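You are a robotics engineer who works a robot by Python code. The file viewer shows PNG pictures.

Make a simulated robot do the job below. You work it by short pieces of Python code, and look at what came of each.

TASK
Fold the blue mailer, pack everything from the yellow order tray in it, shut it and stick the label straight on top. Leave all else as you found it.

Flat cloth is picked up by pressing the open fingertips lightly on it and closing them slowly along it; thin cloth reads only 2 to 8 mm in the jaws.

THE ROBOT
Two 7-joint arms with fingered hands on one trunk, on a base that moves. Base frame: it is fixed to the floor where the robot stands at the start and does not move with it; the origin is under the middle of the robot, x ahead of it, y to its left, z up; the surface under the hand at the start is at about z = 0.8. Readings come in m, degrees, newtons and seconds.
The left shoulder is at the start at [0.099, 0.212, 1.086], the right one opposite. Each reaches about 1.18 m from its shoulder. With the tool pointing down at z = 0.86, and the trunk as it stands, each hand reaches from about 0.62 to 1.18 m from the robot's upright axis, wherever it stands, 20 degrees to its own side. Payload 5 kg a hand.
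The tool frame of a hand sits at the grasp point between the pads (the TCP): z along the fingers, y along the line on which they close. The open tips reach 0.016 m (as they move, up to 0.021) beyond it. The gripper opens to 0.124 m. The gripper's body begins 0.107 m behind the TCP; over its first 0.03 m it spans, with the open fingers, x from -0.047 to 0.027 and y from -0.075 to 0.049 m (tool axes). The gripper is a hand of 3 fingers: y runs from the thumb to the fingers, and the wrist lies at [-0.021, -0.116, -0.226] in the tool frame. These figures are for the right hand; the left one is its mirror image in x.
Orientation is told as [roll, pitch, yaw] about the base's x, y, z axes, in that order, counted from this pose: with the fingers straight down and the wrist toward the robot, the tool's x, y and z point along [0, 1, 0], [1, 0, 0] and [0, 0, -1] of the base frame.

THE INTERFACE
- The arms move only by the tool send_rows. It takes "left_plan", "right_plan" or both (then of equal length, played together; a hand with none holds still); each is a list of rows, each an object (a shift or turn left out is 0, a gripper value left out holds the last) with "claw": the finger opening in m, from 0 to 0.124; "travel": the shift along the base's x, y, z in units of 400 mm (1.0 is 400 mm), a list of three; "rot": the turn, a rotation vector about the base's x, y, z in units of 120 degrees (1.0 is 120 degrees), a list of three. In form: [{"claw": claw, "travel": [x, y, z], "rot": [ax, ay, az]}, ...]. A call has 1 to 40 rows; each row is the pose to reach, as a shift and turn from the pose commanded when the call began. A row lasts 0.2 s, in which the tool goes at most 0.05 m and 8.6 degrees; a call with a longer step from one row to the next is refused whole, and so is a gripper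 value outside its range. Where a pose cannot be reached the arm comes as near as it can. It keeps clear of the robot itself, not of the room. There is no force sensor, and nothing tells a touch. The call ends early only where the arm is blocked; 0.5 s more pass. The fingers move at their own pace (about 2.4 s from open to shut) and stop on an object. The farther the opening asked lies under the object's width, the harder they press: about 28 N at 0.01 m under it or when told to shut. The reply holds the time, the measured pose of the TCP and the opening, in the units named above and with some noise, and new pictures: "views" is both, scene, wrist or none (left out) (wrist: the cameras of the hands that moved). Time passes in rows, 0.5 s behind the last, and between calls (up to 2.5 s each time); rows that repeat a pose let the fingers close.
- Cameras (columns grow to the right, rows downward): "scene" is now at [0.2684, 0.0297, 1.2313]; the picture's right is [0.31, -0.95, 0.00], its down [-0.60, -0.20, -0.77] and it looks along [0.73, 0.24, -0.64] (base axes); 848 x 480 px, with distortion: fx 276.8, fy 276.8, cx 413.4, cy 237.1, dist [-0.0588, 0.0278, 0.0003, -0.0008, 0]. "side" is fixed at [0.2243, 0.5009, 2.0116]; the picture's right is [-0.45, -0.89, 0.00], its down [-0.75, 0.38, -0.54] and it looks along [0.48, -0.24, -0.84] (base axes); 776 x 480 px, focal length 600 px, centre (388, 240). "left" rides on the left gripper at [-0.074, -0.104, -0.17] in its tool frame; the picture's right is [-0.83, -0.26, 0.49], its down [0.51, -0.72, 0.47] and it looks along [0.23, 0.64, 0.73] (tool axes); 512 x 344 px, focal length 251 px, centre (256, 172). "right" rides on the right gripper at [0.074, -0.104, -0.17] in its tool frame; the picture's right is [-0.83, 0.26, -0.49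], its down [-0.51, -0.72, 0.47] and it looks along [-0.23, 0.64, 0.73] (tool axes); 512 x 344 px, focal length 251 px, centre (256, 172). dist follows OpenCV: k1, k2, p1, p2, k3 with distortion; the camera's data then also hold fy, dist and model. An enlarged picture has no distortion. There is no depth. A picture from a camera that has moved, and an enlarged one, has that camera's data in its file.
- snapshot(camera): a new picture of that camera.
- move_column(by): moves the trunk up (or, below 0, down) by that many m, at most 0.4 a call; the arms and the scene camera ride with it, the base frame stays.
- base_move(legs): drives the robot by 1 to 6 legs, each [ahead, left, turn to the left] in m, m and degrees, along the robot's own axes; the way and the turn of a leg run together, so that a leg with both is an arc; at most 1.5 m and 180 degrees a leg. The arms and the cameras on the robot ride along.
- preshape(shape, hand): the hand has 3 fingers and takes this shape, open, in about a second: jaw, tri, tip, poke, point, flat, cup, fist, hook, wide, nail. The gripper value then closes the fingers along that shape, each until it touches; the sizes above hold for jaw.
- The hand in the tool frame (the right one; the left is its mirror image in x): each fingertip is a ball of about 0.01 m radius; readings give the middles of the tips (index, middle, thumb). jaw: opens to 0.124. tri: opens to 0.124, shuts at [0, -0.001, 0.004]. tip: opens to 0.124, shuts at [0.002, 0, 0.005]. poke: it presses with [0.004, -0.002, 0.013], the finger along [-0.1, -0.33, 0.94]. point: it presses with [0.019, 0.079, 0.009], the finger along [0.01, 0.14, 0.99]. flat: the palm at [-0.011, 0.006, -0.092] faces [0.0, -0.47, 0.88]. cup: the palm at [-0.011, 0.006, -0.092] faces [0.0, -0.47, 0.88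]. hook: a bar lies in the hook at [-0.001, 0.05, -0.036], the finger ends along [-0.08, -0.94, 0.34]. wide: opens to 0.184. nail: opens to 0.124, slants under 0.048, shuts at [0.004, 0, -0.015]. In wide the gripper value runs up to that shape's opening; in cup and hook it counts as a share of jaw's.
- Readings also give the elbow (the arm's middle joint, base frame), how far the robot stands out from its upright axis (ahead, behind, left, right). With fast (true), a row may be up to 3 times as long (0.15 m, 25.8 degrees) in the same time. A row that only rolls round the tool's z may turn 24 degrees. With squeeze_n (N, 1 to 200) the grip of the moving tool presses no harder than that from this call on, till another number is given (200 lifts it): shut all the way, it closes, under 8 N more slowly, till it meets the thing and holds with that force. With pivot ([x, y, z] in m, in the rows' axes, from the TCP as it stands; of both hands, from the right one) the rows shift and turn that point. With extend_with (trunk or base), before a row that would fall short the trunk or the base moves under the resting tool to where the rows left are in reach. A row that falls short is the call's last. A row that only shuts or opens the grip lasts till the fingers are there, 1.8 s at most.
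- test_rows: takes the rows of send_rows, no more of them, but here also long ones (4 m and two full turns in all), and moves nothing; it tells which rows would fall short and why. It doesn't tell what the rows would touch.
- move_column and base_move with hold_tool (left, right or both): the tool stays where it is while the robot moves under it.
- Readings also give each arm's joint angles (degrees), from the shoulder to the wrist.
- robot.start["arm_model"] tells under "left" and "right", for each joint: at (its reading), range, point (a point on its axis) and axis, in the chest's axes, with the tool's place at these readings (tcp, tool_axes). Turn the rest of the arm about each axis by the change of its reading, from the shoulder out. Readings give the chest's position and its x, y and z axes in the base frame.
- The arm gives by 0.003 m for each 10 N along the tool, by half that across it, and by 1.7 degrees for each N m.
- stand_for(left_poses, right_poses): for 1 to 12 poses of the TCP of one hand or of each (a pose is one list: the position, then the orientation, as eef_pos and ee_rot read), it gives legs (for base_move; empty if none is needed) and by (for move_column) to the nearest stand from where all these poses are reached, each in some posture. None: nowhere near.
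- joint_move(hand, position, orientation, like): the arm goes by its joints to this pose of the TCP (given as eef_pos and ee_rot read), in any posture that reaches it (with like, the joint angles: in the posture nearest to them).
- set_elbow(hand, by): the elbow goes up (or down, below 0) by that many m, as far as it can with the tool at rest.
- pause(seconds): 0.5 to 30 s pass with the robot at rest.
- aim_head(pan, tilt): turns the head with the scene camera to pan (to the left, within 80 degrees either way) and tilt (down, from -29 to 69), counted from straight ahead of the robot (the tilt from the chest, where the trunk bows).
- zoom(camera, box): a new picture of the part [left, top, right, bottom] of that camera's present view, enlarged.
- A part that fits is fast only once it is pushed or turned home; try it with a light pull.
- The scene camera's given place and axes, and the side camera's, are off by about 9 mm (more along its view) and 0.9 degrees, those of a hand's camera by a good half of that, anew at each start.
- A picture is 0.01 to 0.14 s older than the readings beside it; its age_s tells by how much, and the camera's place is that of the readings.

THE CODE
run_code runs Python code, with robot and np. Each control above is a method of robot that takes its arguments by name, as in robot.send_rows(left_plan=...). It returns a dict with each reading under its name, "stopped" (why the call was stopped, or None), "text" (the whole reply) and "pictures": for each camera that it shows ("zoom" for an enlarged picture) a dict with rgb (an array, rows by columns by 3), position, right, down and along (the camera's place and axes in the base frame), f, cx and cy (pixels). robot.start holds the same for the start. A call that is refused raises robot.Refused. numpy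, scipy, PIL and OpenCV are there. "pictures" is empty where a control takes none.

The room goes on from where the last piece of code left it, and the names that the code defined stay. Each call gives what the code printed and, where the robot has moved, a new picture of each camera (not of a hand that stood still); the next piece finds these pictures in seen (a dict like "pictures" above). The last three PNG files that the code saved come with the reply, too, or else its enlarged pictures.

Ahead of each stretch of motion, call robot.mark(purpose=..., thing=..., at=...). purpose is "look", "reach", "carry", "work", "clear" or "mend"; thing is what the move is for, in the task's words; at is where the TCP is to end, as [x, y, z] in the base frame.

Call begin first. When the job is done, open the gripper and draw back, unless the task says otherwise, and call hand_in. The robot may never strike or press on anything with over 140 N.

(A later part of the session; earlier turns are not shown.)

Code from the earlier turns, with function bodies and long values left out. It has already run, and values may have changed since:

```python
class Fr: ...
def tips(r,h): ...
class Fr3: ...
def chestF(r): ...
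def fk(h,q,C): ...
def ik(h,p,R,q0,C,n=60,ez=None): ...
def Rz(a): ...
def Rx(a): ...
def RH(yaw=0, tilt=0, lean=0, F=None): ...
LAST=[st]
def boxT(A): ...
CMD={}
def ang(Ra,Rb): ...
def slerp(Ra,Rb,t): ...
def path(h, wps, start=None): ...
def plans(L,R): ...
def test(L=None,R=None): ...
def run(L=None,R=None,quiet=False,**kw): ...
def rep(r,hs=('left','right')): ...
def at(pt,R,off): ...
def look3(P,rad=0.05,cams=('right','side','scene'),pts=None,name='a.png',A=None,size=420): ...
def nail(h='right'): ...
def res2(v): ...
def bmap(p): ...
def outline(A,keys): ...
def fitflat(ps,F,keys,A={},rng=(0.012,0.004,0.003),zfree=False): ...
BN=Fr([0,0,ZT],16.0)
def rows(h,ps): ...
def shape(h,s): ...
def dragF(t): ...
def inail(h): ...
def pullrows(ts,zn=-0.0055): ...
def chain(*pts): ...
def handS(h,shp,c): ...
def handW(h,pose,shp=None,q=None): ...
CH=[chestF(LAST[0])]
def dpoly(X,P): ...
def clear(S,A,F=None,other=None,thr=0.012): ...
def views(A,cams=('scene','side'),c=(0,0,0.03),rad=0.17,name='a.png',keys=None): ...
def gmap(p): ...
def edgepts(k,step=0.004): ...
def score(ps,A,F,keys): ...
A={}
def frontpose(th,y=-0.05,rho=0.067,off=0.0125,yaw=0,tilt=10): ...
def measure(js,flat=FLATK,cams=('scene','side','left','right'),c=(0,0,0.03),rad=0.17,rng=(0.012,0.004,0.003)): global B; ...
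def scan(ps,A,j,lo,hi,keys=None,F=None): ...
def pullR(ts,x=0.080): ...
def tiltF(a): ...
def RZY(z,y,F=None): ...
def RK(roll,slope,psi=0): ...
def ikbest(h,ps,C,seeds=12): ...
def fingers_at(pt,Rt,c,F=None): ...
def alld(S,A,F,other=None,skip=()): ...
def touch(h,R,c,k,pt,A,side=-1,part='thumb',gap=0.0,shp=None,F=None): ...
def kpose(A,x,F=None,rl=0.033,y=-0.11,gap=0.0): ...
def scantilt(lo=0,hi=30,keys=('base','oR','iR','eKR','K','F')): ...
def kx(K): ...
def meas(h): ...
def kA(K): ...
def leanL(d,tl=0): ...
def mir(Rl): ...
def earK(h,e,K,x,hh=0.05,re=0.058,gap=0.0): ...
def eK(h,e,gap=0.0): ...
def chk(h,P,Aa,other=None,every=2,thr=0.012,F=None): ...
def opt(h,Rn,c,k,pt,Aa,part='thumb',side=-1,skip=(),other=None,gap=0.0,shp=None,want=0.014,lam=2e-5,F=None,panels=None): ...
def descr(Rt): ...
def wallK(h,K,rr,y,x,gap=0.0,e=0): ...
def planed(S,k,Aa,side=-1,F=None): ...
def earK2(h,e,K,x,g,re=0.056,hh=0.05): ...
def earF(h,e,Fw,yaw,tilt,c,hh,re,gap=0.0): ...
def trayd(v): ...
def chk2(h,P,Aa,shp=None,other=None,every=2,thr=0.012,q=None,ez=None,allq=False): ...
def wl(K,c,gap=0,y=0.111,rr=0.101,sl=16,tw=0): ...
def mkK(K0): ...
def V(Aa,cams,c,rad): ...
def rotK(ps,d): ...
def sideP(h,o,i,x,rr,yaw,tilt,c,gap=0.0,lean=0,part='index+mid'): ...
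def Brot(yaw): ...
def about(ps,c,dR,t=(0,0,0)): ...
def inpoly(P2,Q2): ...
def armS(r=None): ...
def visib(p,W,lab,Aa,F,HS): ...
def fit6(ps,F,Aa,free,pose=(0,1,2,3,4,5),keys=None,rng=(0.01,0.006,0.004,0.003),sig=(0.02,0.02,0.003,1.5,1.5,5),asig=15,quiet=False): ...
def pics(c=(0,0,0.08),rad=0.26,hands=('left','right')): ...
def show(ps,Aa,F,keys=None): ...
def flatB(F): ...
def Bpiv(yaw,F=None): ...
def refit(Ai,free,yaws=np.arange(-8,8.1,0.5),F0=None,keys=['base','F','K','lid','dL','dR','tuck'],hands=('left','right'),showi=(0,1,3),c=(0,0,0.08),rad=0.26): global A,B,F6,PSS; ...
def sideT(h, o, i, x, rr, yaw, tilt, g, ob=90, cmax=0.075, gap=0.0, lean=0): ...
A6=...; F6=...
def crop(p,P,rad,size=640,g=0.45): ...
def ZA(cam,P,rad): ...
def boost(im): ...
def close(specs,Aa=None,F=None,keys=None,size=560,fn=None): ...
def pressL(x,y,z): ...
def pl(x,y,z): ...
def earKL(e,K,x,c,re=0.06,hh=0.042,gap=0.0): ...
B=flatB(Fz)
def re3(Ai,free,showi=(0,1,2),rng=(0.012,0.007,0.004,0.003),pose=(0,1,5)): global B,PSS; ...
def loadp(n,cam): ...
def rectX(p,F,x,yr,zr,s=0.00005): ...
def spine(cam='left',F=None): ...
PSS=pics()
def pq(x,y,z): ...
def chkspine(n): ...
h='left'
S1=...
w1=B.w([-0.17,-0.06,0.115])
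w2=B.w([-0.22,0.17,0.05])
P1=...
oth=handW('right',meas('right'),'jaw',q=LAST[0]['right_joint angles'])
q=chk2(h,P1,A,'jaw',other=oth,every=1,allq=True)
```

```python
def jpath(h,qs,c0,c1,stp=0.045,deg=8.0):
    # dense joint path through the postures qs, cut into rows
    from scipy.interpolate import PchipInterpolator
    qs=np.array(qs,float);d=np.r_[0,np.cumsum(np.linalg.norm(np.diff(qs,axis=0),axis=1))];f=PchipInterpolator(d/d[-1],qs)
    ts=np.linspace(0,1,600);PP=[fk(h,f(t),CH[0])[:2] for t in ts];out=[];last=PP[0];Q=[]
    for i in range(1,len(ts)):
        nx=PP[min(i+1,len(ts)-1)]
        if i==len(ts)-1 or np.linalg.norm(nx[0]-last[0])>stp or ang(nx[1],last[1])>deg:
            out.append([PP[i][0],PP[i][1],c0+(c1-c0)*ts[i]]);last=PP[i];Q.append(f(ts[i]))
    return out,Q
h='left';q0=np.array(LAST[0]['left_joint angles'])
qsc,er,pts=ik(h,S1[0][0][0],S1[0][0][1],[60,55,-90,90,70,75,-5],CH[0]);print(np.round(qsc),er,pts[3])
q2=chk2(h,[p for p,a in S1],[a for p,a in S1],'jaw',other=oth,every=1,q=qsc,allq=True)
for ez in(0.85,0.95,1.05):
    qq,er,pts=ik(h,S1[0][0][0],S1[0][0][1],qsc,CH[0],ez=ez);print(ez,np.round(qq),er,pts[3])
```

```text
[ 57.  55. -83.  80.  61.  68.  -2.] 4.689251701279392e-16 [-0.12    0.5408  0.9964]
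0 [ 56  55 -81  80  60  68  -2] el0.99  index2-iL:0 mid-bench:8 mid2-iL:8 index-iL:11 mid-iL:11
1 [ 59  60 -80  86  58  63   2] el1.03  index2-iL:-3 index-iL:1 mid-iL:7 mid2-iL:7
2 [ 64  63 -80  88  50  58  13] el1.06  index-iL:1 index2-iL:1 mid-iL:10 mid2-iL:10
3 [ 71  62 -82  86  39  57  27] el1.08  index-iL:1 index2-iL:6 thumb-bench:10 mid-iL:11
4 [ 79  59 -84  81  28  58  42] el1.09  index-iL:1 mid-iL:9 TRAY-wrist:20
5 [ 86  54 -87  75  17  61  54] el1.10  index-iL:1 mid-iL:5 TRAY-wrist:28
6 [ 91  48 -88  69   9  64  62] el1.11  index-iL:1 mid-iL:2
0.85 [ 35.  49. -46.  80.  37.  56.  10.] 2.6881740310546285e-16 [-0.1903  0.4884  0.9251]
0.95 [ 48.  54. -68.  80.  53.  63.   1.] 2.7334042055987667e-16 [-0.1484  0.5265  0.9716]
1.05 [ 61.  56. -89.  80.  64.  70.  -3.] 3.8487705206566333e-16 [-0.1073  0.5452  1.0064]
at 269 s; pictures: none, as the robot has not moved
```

```python
pa='index+mid+index2+mid2'
S1=[sideP(h,0,0,-0.054,0.14,38,76,0.07,0.008,part=pa),
    sideP(h,15,2,-0.050,0.14,42,73,0.07,part=pa),
    sideP(h,30,5,-0.044,0.142,48,70,0.066,part=pa),
    sideP(h,45,8,-0.03,0.145,57,67,0.062,part=pa),
    sideP(h,60,10,-0.008,0.148,68,63,0.06,part=pa),
    sideP(h,75,13,0.012,0.151,79,60,0.057,part=pa),
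    sideP(h,86,15,0.025,0.154,87,58,0.055,part=pa)]
pre=[S1[0][0][0]+B.d([-0.055,0.01,-0.008]),S1[0][0][1],0.07]
qpre,er,_=ik(h,pre[0],pre[1],qsc,CH[0],ez=0.95)
qa,er,_=ik(h,B.w([-0.165,-0.07,0.105]),RH(-10,24,0,B),q0,CH[0])
print(np.round(qa),np.round(qpre))
P1,Q1=jpath(h,[q0,qa,qpre],0.095,0.07)
for p_,q_ in zip(P1,Q1):
    S=handW(h,p_,'jaw',q=q_);print(np.round(B.l(p_[0])*1000),np.round(q_).astype(int),clear(S,A,other=oth,thr=0.03),'tray %.0f'%(min(trayd(v) for v in S.values())*1000))
q2=chk2(h,[p for p,a in S1],[a for p,a in S1],'jaw',other=oth,every=1,q=qpre,allq=True)
```

```text
[ 59.  20. -61. 128. -14. -93.  58.] [ 43.  56. -69.  82.  53.  68.  -1.]
[-118. -103.   93.] [ 65  15 -64 118 -13 -97  66] index-iR:23 index-sR:23 index-oR:25 index-eFR:25 index-F:29 mid-F:30 tray 308
[-154.  -84.  109.] [ 60  18 -62 126 -14 -95  61]  tray 331
[-165.  -54.   85.] [ 57  22 -61 128 -14 -91  54] mid-F:17 index-F:20 tray 356
[-168.  -33.   54.] [ 55  26 -61 128 -13 -85  48] mid-F:13 mid2-F:19 index-F:21 index2-F:25 tray 366
[-172.  -19.   26.] [ 53  30 -61 128 -11 -78  43] mid-F:21 mid2-F:24 tray 362
[-180.  -11.   -1.] [ 51  33 -62 127  -8 -70  37]  tray 356
[-189.   -8.  -27.] [ 50  36 -62 126  -5 -61  32]  tray 351
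[-201.   -7.  -52.] [ 48  39 -62 124  -1 -51  27]  tray 346
[-214.   -7.  -74.] [ 47  42 -62 122   3 -40  23]  tray 340
[-226.   -4.  -94.] [ 46  45 -63 119   9 -27  18]  tray 314
[-232.    5. -107.] [ 45  47 -64 115  15 -13  14]  tray 290
[-228.   24. -114.] [ 44  49 -64 110  22   2  10]  tray 267
[-215.   52. -116.] [ 44  51 -65 106  28  15   7]  tray 249
[-194.   90. -115.] [ 44  53 -66 101  34  27   5]  tray 238
[-175.  128. -113.] [ 44  54 -67  97  39  37   3]  tray 234
[-157.  168. -110.] [ 43  54 -67  93  43  45   2]  tray 214
[-141.  207. -106.] [ 43  55 -68  89  46  53   1]  tray 185
[-128.  249. -102.] [ 43  56 -68  86  50  60   0]  tray 148
[-117.  292.  -97.] [ 43  56 -69  83  53  66  -1]  tray 111
[-116.  299.  -96.] [ 43  56 -69  82  53  68  -1]  tray 106
0 [ 48  53 -68  78  52  64   2] el0.96  mid-bench:10
1 [ 50  60 -68  86  52  57   5] el1.01  index2-iL:2 index-iL:8 mid-bench:12
2 [ 56  64 -69  91  47  51  13] el1.05  index2-iL:2 index-iL:3
3 [ 65  65 -73  91  37  48  27] el1.07  index-iL:1 index2-iL:3 mid-iL:12
4 [ 76  61 -78  86  22  50  45] el1.09  index-iL:1 mid-iL:10 index2-iL:10
5 [ 85  55 -82  78  11  56  59] el1.10  index-iL:1 mid-iL:6
6 [ 89  49 -84  70   4  63  66] el1.10  index-iL:1 mid-iL:2
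at 269 s; pictures: none, as the robot has not moved
```

```python
from scipy.interpolate import PchipInterpolator,CubicSpline
def posfix(h,q,p):
    q=np.array(q,float)
    for it in range(15):
        pp,RR,pts,axs=fk(h,q,CH[0]);J=np.cross(axs,pp-pts).T[:,:4];q[:4]+=np.degrees(J.T@np.linalg.solve(J@J.T+1e-5*np.eye(3),p-pp))
    return q
def jpath2(h,q0,q1,pts,c0,c1,stp=0.045,deg=8.0,ease=lambda t:t):
    pts=np.array(pts);d=np.r_[0,np.cumsum(np.linalg.norm(np.diff(pts,axis=0),axis=1))];f=CubicSpline(d/d[-1],pts,bc_type='natural')
    ts=np.linspace(0,1,300);Q=[posfix(h,q0+(q1-q0)*ease(t),f(t)) for t in ts];PP=[fk(h,q,CH[0])[:2] for q in Q];out=[];QQ=[];last=PP[0]
    for i in range(1,len(ts)):
        nx=PP[min(i+1,len(ts)-1)]
        if i==len(ts)-1 or np.linalg.norm(nx[0]-last[0])>stp or ang(nx[1],last[1])>deg:
            out.append([PP[i][0],PP[i][1],c0+(c1-c0)*ts[i]]);last=PP[i];QQ.append(Q[i])
    return out,QQ
p0f=fk(h,q0,CH[0])[0];print(p0f-CMD[h][0])
P1,Q1=jpath2(h,q0,qpre,[p0f,B.w([-0.155,-0.09,0.10]),B.w([-0.22,0.02,0.06]),B.w([-0.21,0.18,-0.04]),pre[0]],0.095,0.07,ease=lambda t:t**1.25)
for p_,q_ in zip(P1,Q1):
    S=handW(h,p_,'jaw',q=q_);print(np.round(B.l(p_[0])*1000),np.round(q_).astype(int),clear(S,A,other=oth,thr=0.03))
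P1=P1+path(h,[(S1[0][0][0],S1[0][0][1],0.07,0.028)],start=P1[-1])
test(L=P1)
```

```text
[ 0.0007 -0.0003 -0.0027]
[-110. -110.   89.] [ 67  17 -66 117 -11 -93  68] index-iR:17 index-sR:18 index-oR:18 index-eFR:20 mid-sR:28 mid-iR:28
[-136. -101.   97.] [ 65  21 -66 123  -9 -88  66] mid-F:25 index-F:26 index-iR:26 index-sR:27 index-oR:28 index-eFR:29
[-161.  -86.  100.] [ 64  27 -66 128  -6 -81  63] 
[-183.  -62.   97.] [ 62  33 -65 132  -3 -73  59] 
[-202.  -30.   85.] [ 60  41 -65 135   1 -63  55] 
[-216.    7.   67.] [ 58  48 -64 136   6 -52  50] 
[-225.   44.   46.] [ 57  55 -64 135  10 -41  45] 
[-230.   81.   23.] [ 55  62 -64 132  15 -28  40] 
[-229.  118.   -1.] [ 52  66 -64 128  21 -14  34] 
[-220.  155.  -25.] [ 50  69 -64 121  27   0  28] 
[-205.  190.  -46.] [ 47  69 -65 114  33  15  21] 
[-187.  217.  -60.] [ 46  68 -66 107  38  28  16] 
[-170.  240.  -71.] [ 44  66 -67 101  42  38  11] 
[-153.  259.  -79.] [ 44  64 -67  95  46  48   7] 
[-136.  277.  -87.] [ 43  61 -68  90  49  57   3] 
[-122.  292.  -93.] [ 43  58 -69  85  52  64   0] 
[-116.  299.  -96.] [ 43  56 -69  82  53  68  -1] 
20 every row is in reach
left fingertips at the last pose, as now bent (base frame): [[0.416, 0.367, 0.767], [0.423, 0.39, 0.767], [0.39, 0.383, 0.656]]
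at 269 s; pictures: scene, side
```

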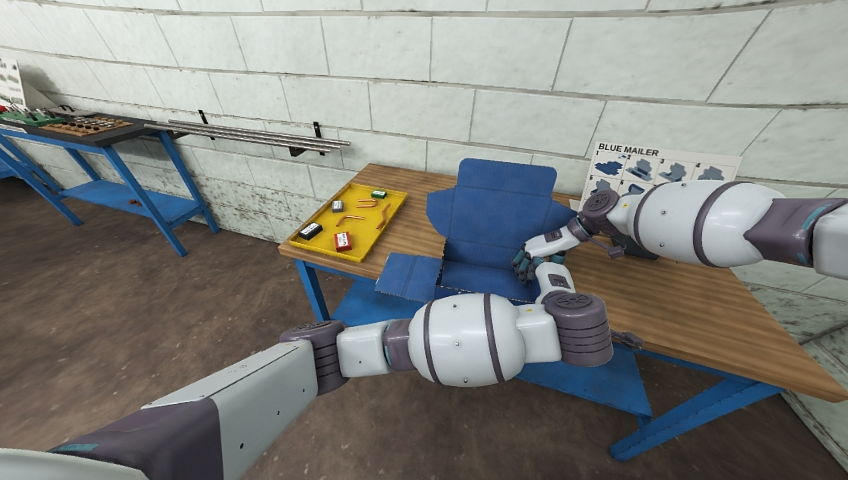

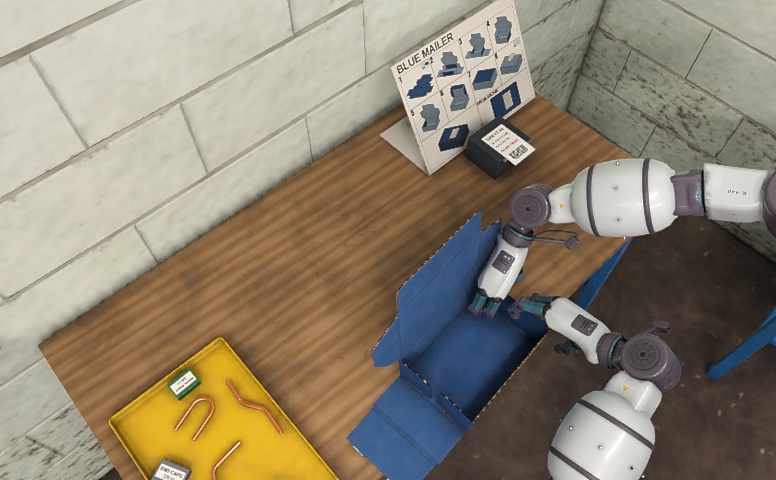

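```python
Pa=P1[:-3] if False else P1[:17]
pr=B.l(CMD['right'][0]);print(pr)
g=B.w([pr[0],-0.1292,0.027]);Rr=RH(90,0,0,B)
Rp=path('right',[(g,Rr,0.022,0.01)])+[[g,Rr,0.0]]*10
Rp+=path('right',[(g+[0,0,-0.005],Rr,0.0,0.001)],start=Rp[-1]);Rp+=[Rp[-1]]*(len(Pa)-len(Rp))
robot.mark(purpose='reach',thing='left side flap of the mailer (right hand steadies the box)',at=[float(v) for v in Pa[-1][0]])
r=run(L=Pa,R=Rp[:len(Pa)],squeeze_n=22)
refit(dict(A),['K','lid','F','oL','eFL','eKL'],F0=B,yaws=np.arange(-4,4.1,0.5))
```

```text
[ 0.0393 -0.1278  0.0256]
t 273.4
  left box [-114.1  298.4  -97.2] err [ 1.7 -0.3 -1. ] 0.4deg w 0.071 q [ 20.  40. -23.  82.  16.  54.  21.] el [-0.26  0.42  0.87]
     tips [[-106.9, 282.6, -55.2], [-90.9, 301.1, -55.5], [-119.6, 302.6, -143.8]] tool [[-8.4, 44.4, 4.9], [16.0, 44.6, 6.1], [0.2, -46.9, 4.5]]
  right box [  40.7 -128.8   24.6] err [1.4 0.4 2.6] 0.2deg w 0.0021 q [ 119.   29. -123.   67.  -31.   52.   93.] el [ 0.42 -0.35  1.25]
     tips [[31.8, -122.5, 19.9], [55.9, -121.1, 20.7], [40.9, -144.7, 22.0]] tool [[8.9, 6.3, 4.7], [-15.2, 7.7, 3.9], [-0.2, -15.9, 2.6]]
n [972, 1080, 593, 510] bench [ 0.5769 -0.0286  0.0021] yaw 21.7 pitch -0.1 roll -0.1 K=85.8(0.2) lid=-1.7(0.3) F=86.1(0.2) oL=0.0(0.2) eFL=92.4(0.4) eKL=89.6(0.4)
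v66.png
left tips [[-105.0, 285.0, -57.0], [-89.0, 304.0, -57.0], [-118.0, 305.0, -145.0]] w 0.071 err [ 1.7 -0.4 -1. ]
right tips [[31.0, -121.0, 17.0], [55.0, -120.0, 18.0], [40.0, -143.0, 19.0]] w 0.0021 err [1.4 0.4 2.6]
at 273 s; pictures: scene, right, left, side
```

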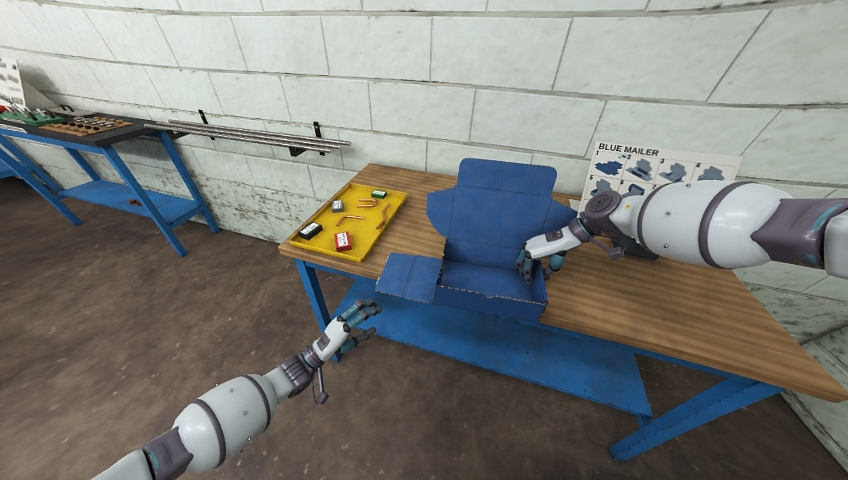

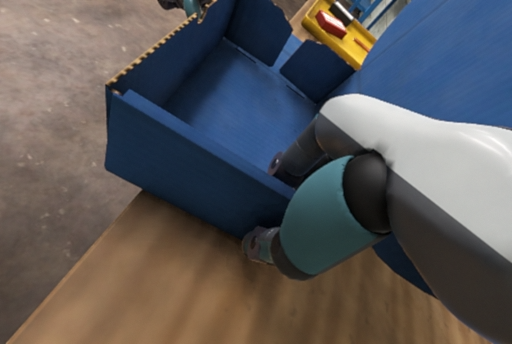

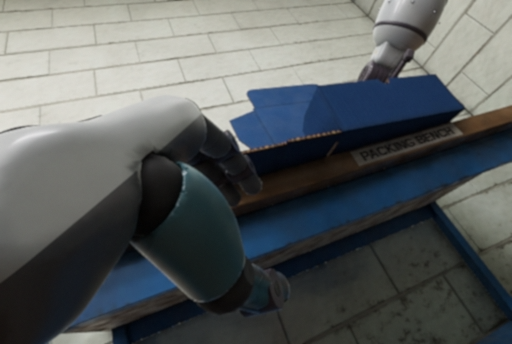

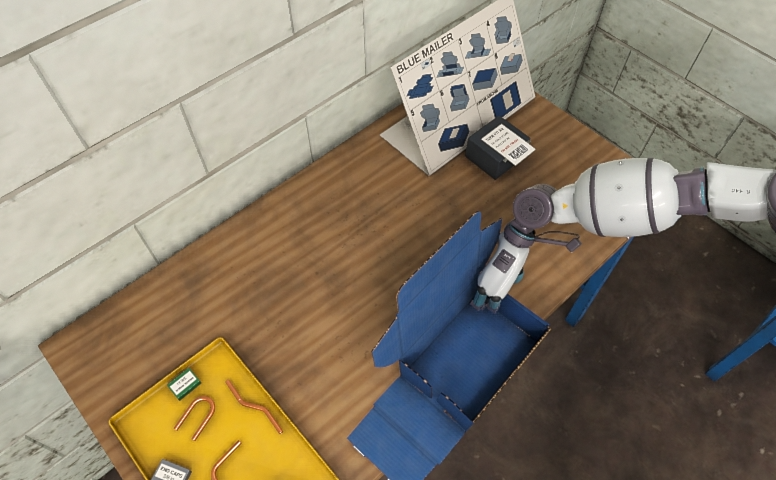

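```python
A['oL']=0
def arcL(T):
    return [sideP('left',o,i,x,rr,yw,tl,c,g,part=pa) for o,i,x,rr,yw,tl,c,g in T]
T1=np.array([(0,0,-0.054,0.142,38,76,0.07,0.004),(15,2,-0.050,0.142,42,73,0.07,0),(30,5,-0.044,0.143,48,70,0.066,0),(45,8,-0.03,0.145,57,67,0.062,0),(60,10,-0.008,0.148,68,63,0.06,0),(75,13,0.012,0.151,79,60,0.057,0),(86,15,0.025,0.154,87,58,0.055,0)])
fT=PchipInterpolator(T1[:,0],T1)
S1=arcL([fT(o) for o in np.arange(0,45.1,7.5)])
Lp=path('left',[(S1[0][0][0],S1[0][0][1],0.07,0.025)])+[p for p,a in S1[1:]]
gR=CMD['right'][0]+[0,0,-0.004]
Rp=path('right',[(gR,None,0.0,0.002)]);Rp+=[Rp[-1]]*(len(Lp)-len(Rp))
chk2('left',[p for p,a in S1],[a for p,a in S1],'jaw',every=1,allq=True)
robot.mark(purpose='work',thing='left side wall of the mailer: fold it up',at=[float(v) for v in Lp[-1][0]])
r=run(L=Lp,R=Rp)
refit({**A,'oL':45,'iL':8},['K','lid','F','oL','iL'],F0=B,yaws=np.arange(-6,6.1,0.5))
```

```text
0 [ 26  39 -25  79  15  51  23] el0.87  index2-iL:10 mid-bench:12
1 [ 25  43 -25  83  16  48  25] el0.89  index2-iL:4 mid-bench:10
2 [ 26  46 -25  87  16  45  28] el0.91  index2-iL:3 index-iL:8
3 [ 27  49 -26  90  16  43  31] el0.93  index2-iL:3 index-iL:6
4 [ 30  52 -29  92  15  41  34] el0.95  index2-iL:2 index-iL:3
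5 [ 35  55 -32  93  13  40  39] el0.97  index-iL:1 index2-iL:1 mid-iL:12
6 [ 41  57 -37  92  10  42  46] el0.99  index-iL:1 index2-iL:3 mid-iL:12
t 276.3
  left box [-32.  258.9  64.5] err [ 1.9 -0.6  0.2] 0.4deg w 0.0624 q [ 41.  56. -38.  92.  10.  41.  46.] el [-0.18  0.54  0.99]
     tips [[-27.7, 237.0, 100.3], [-7.3, 251.0, 100.2], [-39.4, 269.9, 24.7]] tool [[-8.6, 41.0, 5.1], [16.1, 40.8, 4.7], [0.0, -41.8, 3.3]]
  right box [  38.7 -127.3   24.6] err [0.  0.2 6.6] 0.3deg w 0.0033 q [ 118.   29. -123.   67.  -31.   52.   93.] el [ 0.42 -0.35  1.25]
     tips [[31.6, -123.2, 20.5], [53.9, -120.0, 22.4], [39.8, -145.1, 20.7]] tool [[7.2, 4.1, 4.1], [-15.1, 7.5, 2.2], [-1.2, -17.8, 3.8]]
n [408, 831, 323, 163] bench [ 0.5816 -0.0433  0.0134] yaw 20.9 pitch -3.7 roll -0.2 K=84.1(0.3) lid=-5.2(0.5) F=88.6(0.2) oL=33.2(0.6) iL=23.6(1.5)
v67.png
left tips [[-29.0, 251.0, 90.0], [-9.0, 266.0, 88.0], [-46.0, 284.0, 15.0]] w 0.0624 err [ 1.9 -0.5  0.2]
right tips [[30.0, -108.0, 5.0], [53.0, -104.0, 5.0], [39.0, -129.0, 4.0]] w 0.0033 err [0.  0.2 6.6]
at 276 s; pictures: scene, left, side
```

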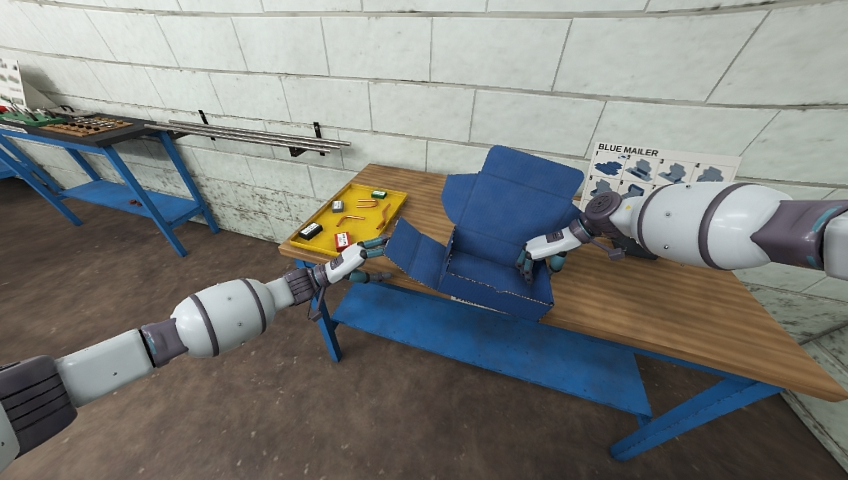

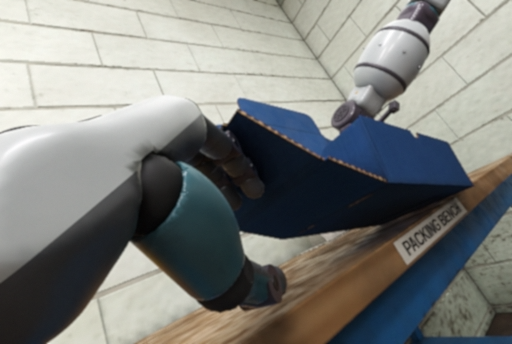

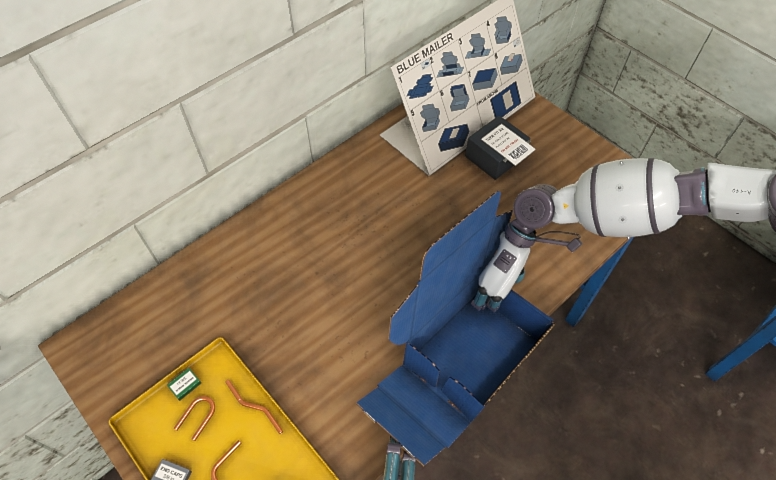

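```python
B0=Fr(BN.w([0.5769,-0.0286,0]),21.7);B=B0
A.update(K=85.8,lid=-1.5,F=86.1,oL=0,iL=0)
def rolled(F,roll,yaw=0,piv=(0.04,-0.134,-0.002)):
    c=F.w(piv);dR=Rz(yaw)@F.R@Rx(roll)@F.R.T;G=Fr3(c+dR@(F.o-c),dR@F.R);G.yaw=F.yaw+yaw;return G
def refitR(Ai,free,F=None,rolls=np.arange(0,20,1.5),yaws=np.arange(-6,6.1,1.5),ol=None,showi=(0,1,2)):
    global F6,A6,PSS
    F=F or B0;ps=pics((0,0,0.1),0.27,('left','right'));PSS=ps
    sc=max((score(ps[:2],Ai,rolled(F,r_,y),['base','F','K','lid','dL','dR','tuck']),r_,y) for r_ in rolls for y in yaws);print(sc)
    G=rolled(F,sc[1],sc[2])
    if ol:
        s2=max((score(ps[:3],{**Ai,'oL':o,'iL':i},G,['oL','iL']),o,i) for o in ol[0] for i in ol[1]);print(s2);Ai={**Ai,'oL':s2[1],'iL':s2[2]}
    F6,A6=fit6(ps,G,Ai,free,rng=(0.012,0.008),quiet=True);F6,A6=fit6(ps,F6,A6,free,rng=(0.008,0.005,0.003))
    show([ps[i] for i in showi],A6,F6)
    for h in('left','right'): print(h,'tips',np.round(F6.l(tips(LAST[0],h))*1000).tolist(),'w',LAST[0][h+'_gripper_width'],'err',np.round((np.array(LAST[0][h+'_eef_pos'])-CMD[h][0])@B.R*1000,1))
refitR(dict(A),['K','lid','F','oL','iL'],ol=(np.arange(0,50,3),np.arange(0,40,4)))
```

```text
(np.float64(624.990222132568), np.float64(12.0), np.float64(0.0))
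(np.float64(267.0720603124371), np.int64(15), np.int64(12))
n [1032, 1129, 584, 478] bench [ 0.5775 -0.031   0.0288] yaw 21.8 pitch -0.0 roll 11.8 K=85.6(0.3) lid=-1.6(0.3) F=85.3(0.2) oL=14.6(0.3) iL=15.8(0.7)
v68.png
left tips [[-27.0, 249.0, 21.0], [-7.0, 263.0, 18.0], [-39.0, 266.0, -59.0]] w 0.0624 err [ 1.9 -0.6  0.2]
right tips [[31.0, -120.0, 17.0], [53.0, -116.0, 18.0], [39.0, -141.0, 21.0]] w 0.0033 err [0.  0.2 6.6]
at 276 s; pictures: none, as the robot has not moved
```

View /workdir/runs/start0/v68.png

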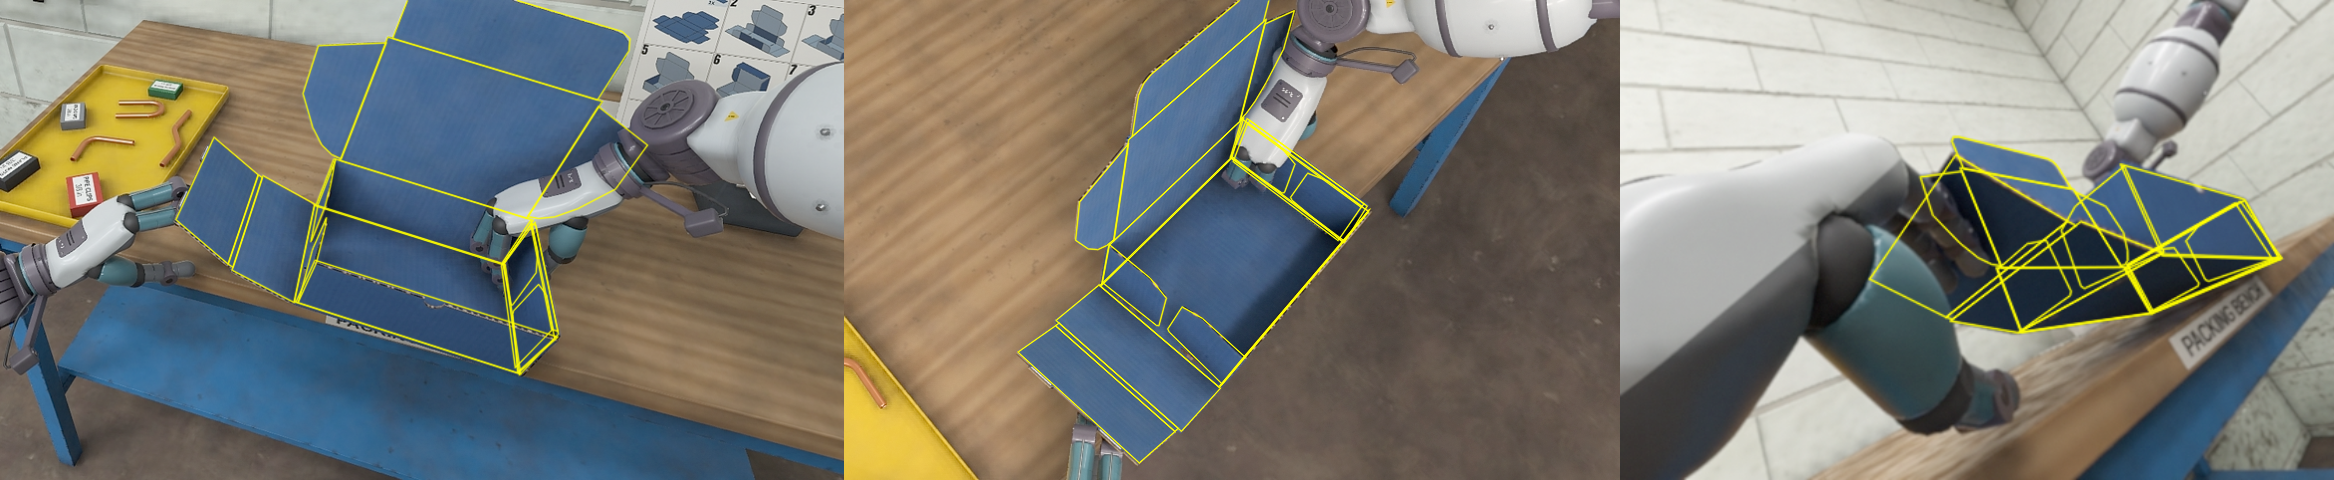

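```python
B=B0
S1=arcL([fT(o) for o in [52,59,66,73,80,86]])
Lp=[p for p,a in S1]
for p in Lp: print(clear(handW('left',p,'jaw'),{**A6,'oL':40,'iL':25},F=F6,thr=0.01))
robot.mark(purpose='work',thing='left side wall of the mailer: fold it up',at=[float(v) for v in Lp[-1][0]])
r=run(L=Lp)
refitR(dict(A),['K','lid','F','oL','iL'],ol=(np.arange(30,96,3),np.arange(0,60,4)),yaws=np.arange(-9,9.1,1.5))
```

```text
index-iL:-2 mid-iL:5 index-sL:8
index-iL:-10 index2-iL:-10 mid-iL:-9 mid2-iL:-4 mid-sL:9 index-sL:9
mid2-iL:-12 index2-iL:-11 mid-iL:5 index-iL:8
index2-iL:-11 mid2-iL:-11 thumb-oL:9
t 278.8
  left box [ 33.1 164.4 124. ] err [ 0.8  0.8 -0.9] 0.2deg w 0.0555 q [ 77.  46. -61.  70. -14.  63.  76.] el [0.01 0.53 1.04]
     tips [[26.3, 140.1, 154.0], [50.5, 140.8, 153.2], [32.5, 181.9, 88.9]] tool [[-8.1, 38.1, 4.3], [16.1, 37.8, 5.1], [0.4, -39.0, 3.9]]
  right box [  37.9 -127.3   23.6] err [-0.7  0.3  5.6] 0.3deg w 0.0035 q [ 119.   29. -123.   67.  -31.   52.   93.] el [ 0.42 -0.35  1.25]
     tips [[31.8, -120.9, 19.8], [53.4, -119.8, 19.9], [38.9, -145.1, 19.8]] tool [[6.2, 6.3, 3.8], [-15.4, 7.6, 3.7], [-1.2, -17.8, 3.8]]
(np.float64(585.1392767551151), np.float64(9.0), np.float64(-1.5))
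(np.float64(210.3200957708052), np.int64(84), np.int64(0))
n [1052, 876, 146, 497] bench [ 0.576  -0.029   0.0255] yaw 21.2 pitch 0.1 roll 10.4 K=84.4(0.3) lid=-0.5(0.4) F=87.2(0.2) oL=81.9(0.2) iL=1.4(0.4)
v69.png
left tips [[26.0, 161.0, 101.0], [50.0, 162.0, 100.0], [32.0, 191.0, 30.0]] w 0.0555 err [ 0.8  0.8 -0.9]
right tips [[34.0, -119.0, 16.0], [55.0, -118.0, 16.0], [41.0, -143.0, 20.0]] w 0.0035 err [-0.7  0.3  5.6]
at 279 s; pictures: scene, left, side
```

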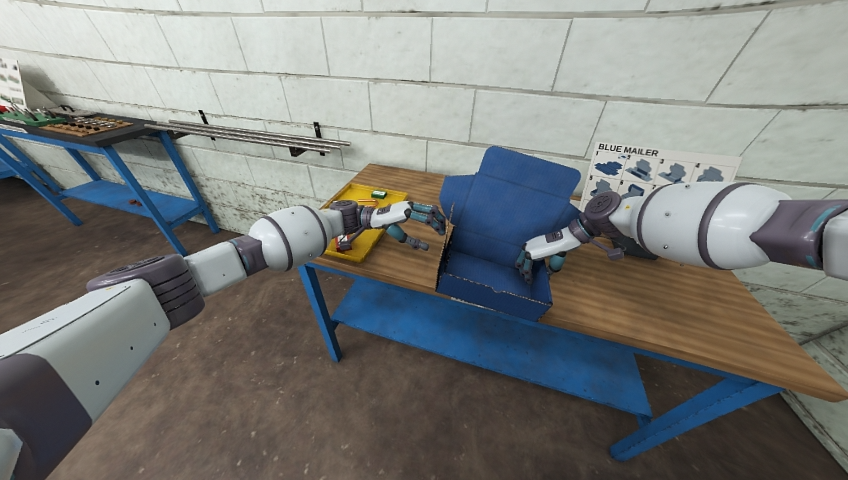

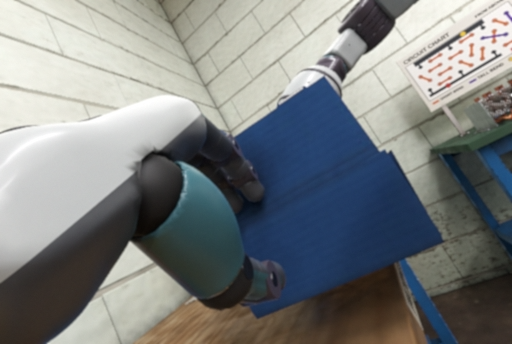

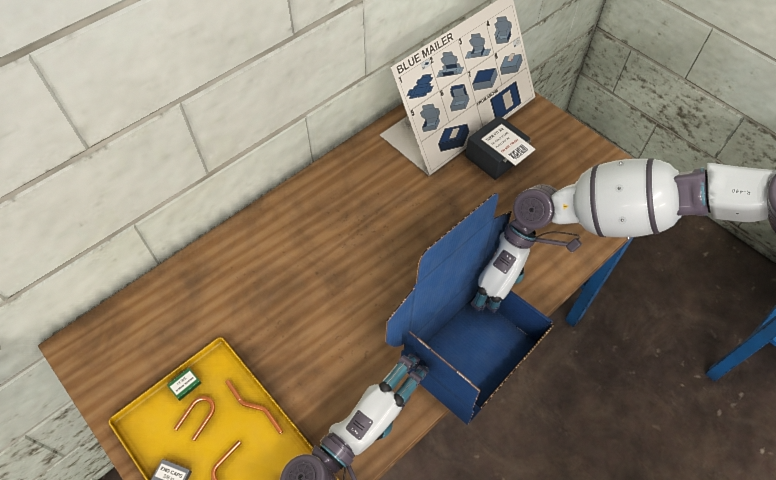

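```python
c=B0.w([0.04,-0.134,-0.002]);Rp=[]
for t in np.linspace(0.2,1,5):
    Rp.append(about(CMD['right'],c,B0.R@Rx(-12*t)@B0.R.T,B0.d([0,0.003*t,0])))
chk2('right',Rp,{**A,'oL':88,'iL':10},'jaw',other=handW('left',meas('left'),'jaw',q=LAST[0]['left_joint angles']),every=2,allq=True)
robot.mark(purpose='mend',thing='the mailer: set it flat again',at=[float(v) for v in Rp[-1][0]])
r=run(R=Rp)
refitR(dict(A),['K','lid','F','oL','iL'],ol=(np.arange(75,96,2),np.arange(0,50,3)),yaws=np.arange(-6,6.1,1.5))
```

```text
0 [ 114   31 -113   67  -45   54  101] el1.22  thumb-oR:-6 thumb-eKR:-3 thumb2-sR:-2 thumb2-oR:-2 thumb-iR:-1 mid-iR:-1 index-iR:-1
2 [ 109   31 -103   68  -60   59  110] el1.19  thumb2-sR:-10 thumb2-oR:-9 thumb-oR:-9 thumb2-eKR:-6 thumb-eKR:-6 thumb2-iR:-4 thumb-iR:-4
4 [107  30 -98  68 -69  62 116] el1.18  thumb2-oR:-17 thumb2-sR:-16 thumb2-eKR:-13 thumb2-iR:-12 thumb-oR:-12 thumb-eKR:-8 thumb-iR:-7
t 280.3
  left box [ 33.1 163.9 125. ] err [0.9 0.4 0.1] 0.2deg w 0.0559 q [ 77.  46. -61.  70. -14.  63.  76.] el [0.01 0.53 1.04]
     tips [[26.3, 138.5, 155.1], [50.6, 140.4, 154.2], [32.5, 181.4, 89.9]] tool [[-8.2, 38.8, 5.2], [16.1, 37.8, 5.1], [0.4, -39.0, 3.9]]
  right box [  37.6 -122.    22.4] err [-0.9 -1.5  6.2] 0.4deg w 0.0034 q [ 122.   25. -127.   69.  -42.   50.  106.] el [ 0.42 -0.31  1.27]
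     tips [[30.0, -117.9, 16.9], [52.9, -117.3, 19.1], [37.8, -141.3, 22.0]] tool [[7.7, 5.0, 4.5], [-15.2, 5.4, 2.3], [-0.4, -18.8, 4.3]]
(np.float64(597.7397283306117), np.float64(0.0), np.float64(0.0))
(np.float64(249.07086282688343), np.int64(89), np.int64(9))
n [886, 885, 144, 484] bench [ 0.5756 -0.0265  0.001 ] yaw 21.7 pitch -0.0 roll -0.1 K=84.3(0.3) lid=-0.1(0.4) F=86.8(0.2) oL=91.9(0.3) iL=4.8(0.6)
v70.png
left tips [[27.0, 136.0, 154.0], [52.0, 138.0, 153.0], [33.0, 179.0, 89.0]] w 0.0559 err [0.9 0.4 0.1]
right tips [[31.0, -120.0, 16.0], [54.0, -120.0, 18.0], [39.0, -143.0, 21.0]] w 0.0034 err [-0.9 -1.5  6.2]
at 280 s; pictures: scene, right, side
```

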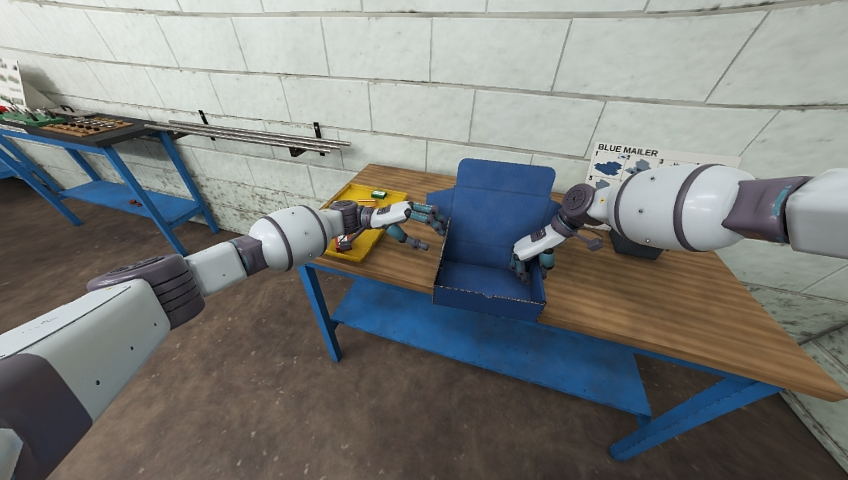

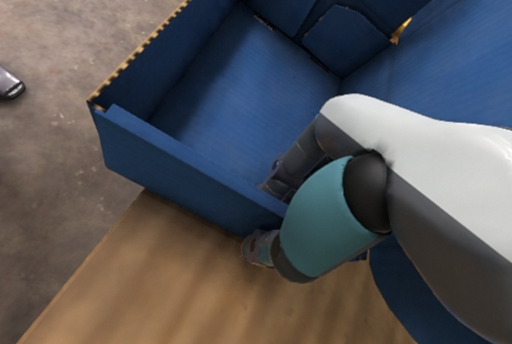

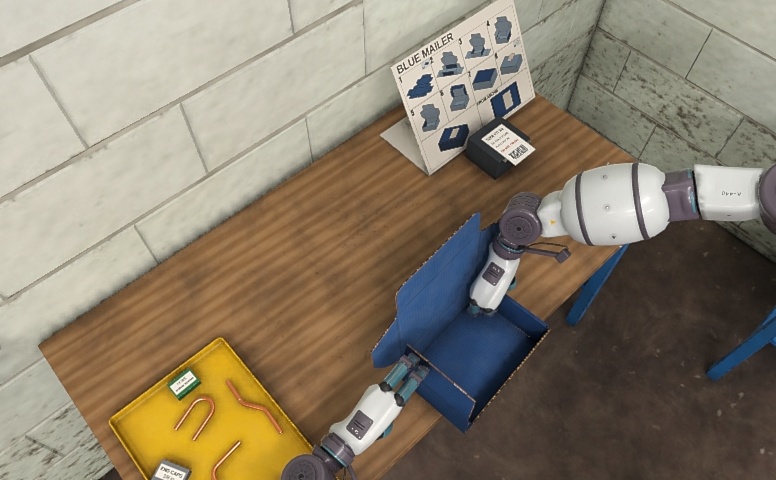

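```python
B=flatB(F6);A.update(A6)
F6,A6=fit6(PSS,F6,A,['eFL','eKL','oL','iL','oR'],rng=(0.008,0.005,0.003));A.update(A6)
close([('right',(0,0.128,0.06),0.11),('side',(0,0.128,0.08),0.11),('scene',(0,0.128,0.08),0.11),('scene',(0.0,-0.128,0.05),0.11)],A,B,keys=['eFL','eKL','oL','iL','oR'],size=520)
```

```text
n [898, 893, 143, 486] bench [ 0.5756 -0.026   0.0009] yaw 21.6 pitch -0.1 roll -0.0 eFL=88.5(0.4) eKL=89.4(0.4) oL=92.3(0.3) iL=4.3(0.6) oR=89.0(0.2)
v71.png
at 280 s; pictures: none, as the robot has not moved
```

View /workdir/runs/start0/v71.png

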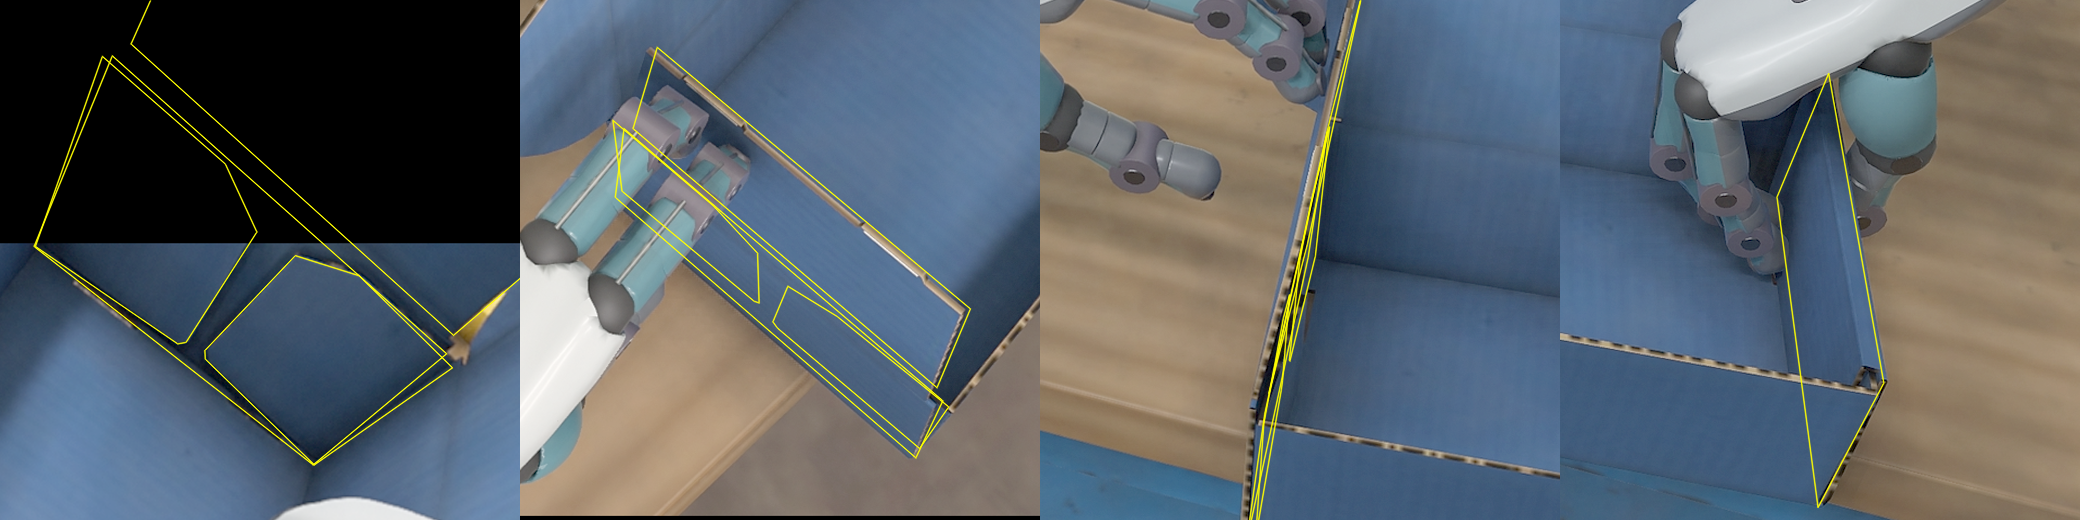

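```python
A.update(eFL=92,eKL=90,oR=90)
CH[0]=chestF(LAST[0])
T2=np.array([(94,18,0.154,88,57),(95,32,0.153,89,53),(95,48,0.152,90,46),(94,63,0.150,90,40),(92,78,0.148,90,33),(89,95,0.146,90,27),(88,110,0.1445,90,22),(88,125,0.143,90,17),(88,140,0.1415,90,12),(88,155,0.14,90,7),(88,168,0.139,90,3),(89,178,0.138,90,0)])
S2=[sideT('left',o,i,0.022,rr,yw,tl,0.001,ob=88,cmax=cm) for (o,i,rr,yw,tl),cm in zip(T2,[0.056,0.06,0.066,0.072,0.078,0.08,0.08,0.08,0.08,0.08,0.08,0.08])]
for (p,a),t in zip(S2,T2): print(t[:2],np.round(B.l(p[0])*1000),'c %.3f'%p[2])
oth=handW('right',meas('right'),'jaw',q=LAST[0]['right_joint angles'])
q=chk2('left',[p for p,a in S2],[a for p,a in S2],'jaw',other=oth,every=1,allq=True)
```

```text
[94. 18.] [ 30. 135. 129.] c 0.042
[95. 32.] [ 30. 122. 117.] c 0.060
[95. 48.] [ 30. 111. 106.] c 0.066
[94. 63.] [ 31. 108.  94.] c 0.072
[92. 78.] [ 30. 110.  85.] c 0.074
[89. 95.] [ 31. 110.  76.] c 0.065
[ 88. 110.] [ 30. 111.  66.] c 0.059
[ 88. 125.] [ 31. 113.  56.] c 0.052
[ 88. 140.] [ 30. 116.  48.] c 0.042
[ 88. 155.] [ 31. 121.  41.] c 0.031
[ 88. 168.] [ 30. 126.  37.] c 0.020
[ 89. 178.] [ 30. 130.  35.] c 0.012
0 [ 78  45 -62  72 -15  61  77] el1.04  index-iL:1 mid-iL:2
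1 [ 80  45 -65  72 -18  60  79] el1.05  index-iL:1 mid-iL:1 thumb-eKL:5 thumb-sL:8 thumb-oL:8 thumb-iL:10
2 [ 83  45 -69  73 -23  58  83] el1.07  thumb-eKL:-1 index-iL:1 mid-iL:1 thumb-oL:2 thumb-sL:4 thumb-iL:10
3 [ 86  45 -73  74 -28  55  87] el1.08  index-iL:1 mid-iL:1 thumb-eKL:2 thumb-oL:2 thumb-sL:10
4 [ 90  45 -77  76 -34  53  92] el1.10  mid-iL:1 index-iL:1 thumb-oL:6 thumb-eKL:7
5 [ 93  45 -81  77 -39  52  97] el1.12  index-iL:1 mid-iL:1 thumb-oL:3 thumb-eKL:7 thumb-sL:10 thumb2-sL:10 thumb2-oL:10
6 [ 95  45 -84  78 -44  51 101] el1.13  index-iL:1 mid-iL:1 thumb-oL:2 thumb2-oL:7 thumb-eKL:7 thumb2-sL:8 thumb-sL:8
7 [ 98  44 -86  78 -48  51 106] el1.14  index-iL:1 mid-iL:1 thumb-oL:2 thumb2-oL:6 thumb-eKL:7 thumb2-sL:7 thumb-sL:10
8 [100  43 -89  78 -53  51 110] el1.15  index-iL:1 mid-iL:1 thumb-oL:2 thumb2-oL:5 thumb2-sL:6 thumb-eKL:7 thumb2-eKL:11
9 [102  42 -91  79 -58  52 115] el1.16  index-iL:1 mid-iL:1 thumb-oL:2 thumb2-sL:5 thumb2-oL:5 thumb-eKL:7 thumb2-iL:10
10 [103  42 -92  79 -62  53 118] el1.16  index-iL:1 mid-iL:1 thumb-oL:2 thumb2-sL:4 thumb2-oL:5 thumb-eKL:7 thumb2-iL:10
11 [103  41 -93  79 -65  54 121] el1.17  mid-iL:1 index-iL:1 thumb-oL:3 mid-eKL:4 index-eKL:4 thumb2-sL:5 thumb2-oL:6
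at 280 s; pictures: none, as the robot has not moved
```

```python
T2=np.array([(93,18,0.154,88,54),(93,32,0.153,89,48),(93,48,0.152,90,41),(93,63,0.150,90,35),(91,78,0.148,90,30),(89,95,0.146,90,25),(88,110,0.1445,90,21),(88,125,0.143,90,17),(88,140,0.1415,90,12),(88,155,0.14,90,7),(88,168,0.139,90,3),(89,178,0.138,90,0)])
S2=[sideP('left',o,i,0.022,rr,yw,tl,c) for (o,i,rr,yw,tl),c in zip(T2[:3],[0.06,0.066,0.072])]+[sideT('left',o,i,0.022,rr,yw,tl,0.001,ob=88,cmax=0.08) for (o,i,rr,yw,tl) in T2[3:]]
for (p,a),t in zip(S2,T2): print(t[:2],np.round(B.l(p[0])*1000),'c %.3f'%p[2])
q=chk2('left',[p for p,a in S2[:7]],[a for p,a in S2[:7]],'jaw',other=oth,every=1,allq=True)
```

```text
[93. 18.] [ 30. 144. 124.] c 0.060
[93. 32.] [ 30. 132. 119.] c 0.066
[93. 48.] [ 31. 121. 109.] c 0.072
[93. 63.] [ 30. 112.  99.] c 0.071
[91. 78.] [ 31. 111.  89.] c 0.069
[89. 95.] [ 31. 110.  78.] c 0.064
[ 88. 110.] [ 30. 111.  67.] c 0.059
[ 88. 125.] [ 31. 113.  56.] c 0.052
[ 88. 140.] [ 30. 116.  48.] c 0.042
[ 88. 155.] [ 31. 121.  41.] c 0.031
[ 88. 168.] [ 30. 126.  37.] c 0.020
[ 89. 178.] [ 30. 130.  35.] c 0.012
0 [ 79  46 -64  72 -17  61  79] el1.05  index-iL:1 mid-iL:2
1 [ 82  46 -67  74 -21  59  83] el1.07  index-iL:1 mid-iL:1
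2 [ 86  46 -72  75 -27  57  87] el1.08  mid-iL:1 index-iL:1
3 [ 90  46 -75  76 -32  54  92] el1.10  mid-iL:1 index-iL:1 thumb-eKL:8 thumb-oL:8 thumb-sL:11
4 [ 92  45 -79  77 -37  53  96] el1.11  index-iL:1 mid-iL:1 thumb-oL:5 thumb-eKL:8 thumb-sL:10
5 [ 94  45 -82  78 -41  52 100] el1.12  index-iL:1 mid-iL:1 thumb-oL:3 thumb-eKL:8 thumb-sL:8 thumb2-sL:9 thumb2-oL:9
6 [ 96  44 -84  78 -45  51 103] el1.13  index-iL:1 mid-iL:1 thumb-oL:2 thumb2-oL:7 thumb-eKL:7 thumb-sL:7 thumb2-sL:7
at 280 s; pictures: none, as the robot has not moved
```

```python
def dens(h,PS,k=2,start=None):
    out=[];cur=start or CMD[h]
    for p in PS:
        for j in range(1,k+1): out.append([cur[0]+(p[0]-cur[0])*j/k,slerp(cur[1],p[1],j/k),cur[2]+(p[2]-cur[2])*j/k])
        cur=p
    return out
Lp=dens('left',[p for p,a in S2[:7]],2)
robot.mark(purpose='work',thing='left inner wall of the mailer: roll it over the ears',at=[float(v) for v in Lp[-1][0]])
r=run(L=Lp)
B0=B
refitR(dict(A),['K','lid','F','oL','iL'],ol=(np.arange(82,98,2),np.arange(60,130,3)),yaws=np.arange(-6,6.1,1.5),rolls=[0,3,6,9])
```

```text
t 283.6
  left box [ 31.5 111.   68.4] err [ 1.  -0.   1.4] 0.2deg w 0.0577 q [ 97.  44. -86.  78. -44.  50. 102.] el [0.08 0.53 1.14]
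     tips [[22.6, 74.8, 76.7], [46.8, 70.7, 79.2], [31.8, 144.3, 52.5]] tool [[-9.0, 36.8, 5.2], [15.2, 41.6, 4.4], [0.4, -36.8, 2.9]]
  right box [  38.7 -124.    22.4] err [-1.  -1.4  6.2] 0.3deg w 0.003 q [ 122.   25. -127.   69.  -43.   50.  106.] el [ 0.43 -0.31  1.27]
     tips [[31.1, -120.0, 16.9], [53.7, -118.3, 18.5], [39.0, -143.3, 22.0]] tool [[7.7, 5.0, 4.5], [-14.9, 6.5, 2.7], [-0.4, -18.8, 4.3]]
(np.float64(624.4218925696451), 0, np.float64(0.0))
(np.float64(204.23381276233403), np.int64(90), np.int64(102))
n [791, 810, 560, 437] bench [ 0.5751 -0.0261  0.0024] yaw 21.7 pitch -0.0 roll -0.0 K=84.5(0.3) lid=-0.1(0.4) F=87.0(0.2) oL=91.1(0.2) iL=105.1(0.3)
v72.png
left tips [[23.0, 74.0, 74.0], [47.0, 70.0, 77.0], [32.0, 144.0, 50.0]] w 0.0577 err [ 1.  -0.   1.4]
right tips [[32.0, -120.0, 14.0], [54.0, -119.0, 16.0], [39.0, -144.0, 20.0]] w 0.003 err [-1.  -1.4  6.2]
at 284 s; pictures: scene, left, side
```

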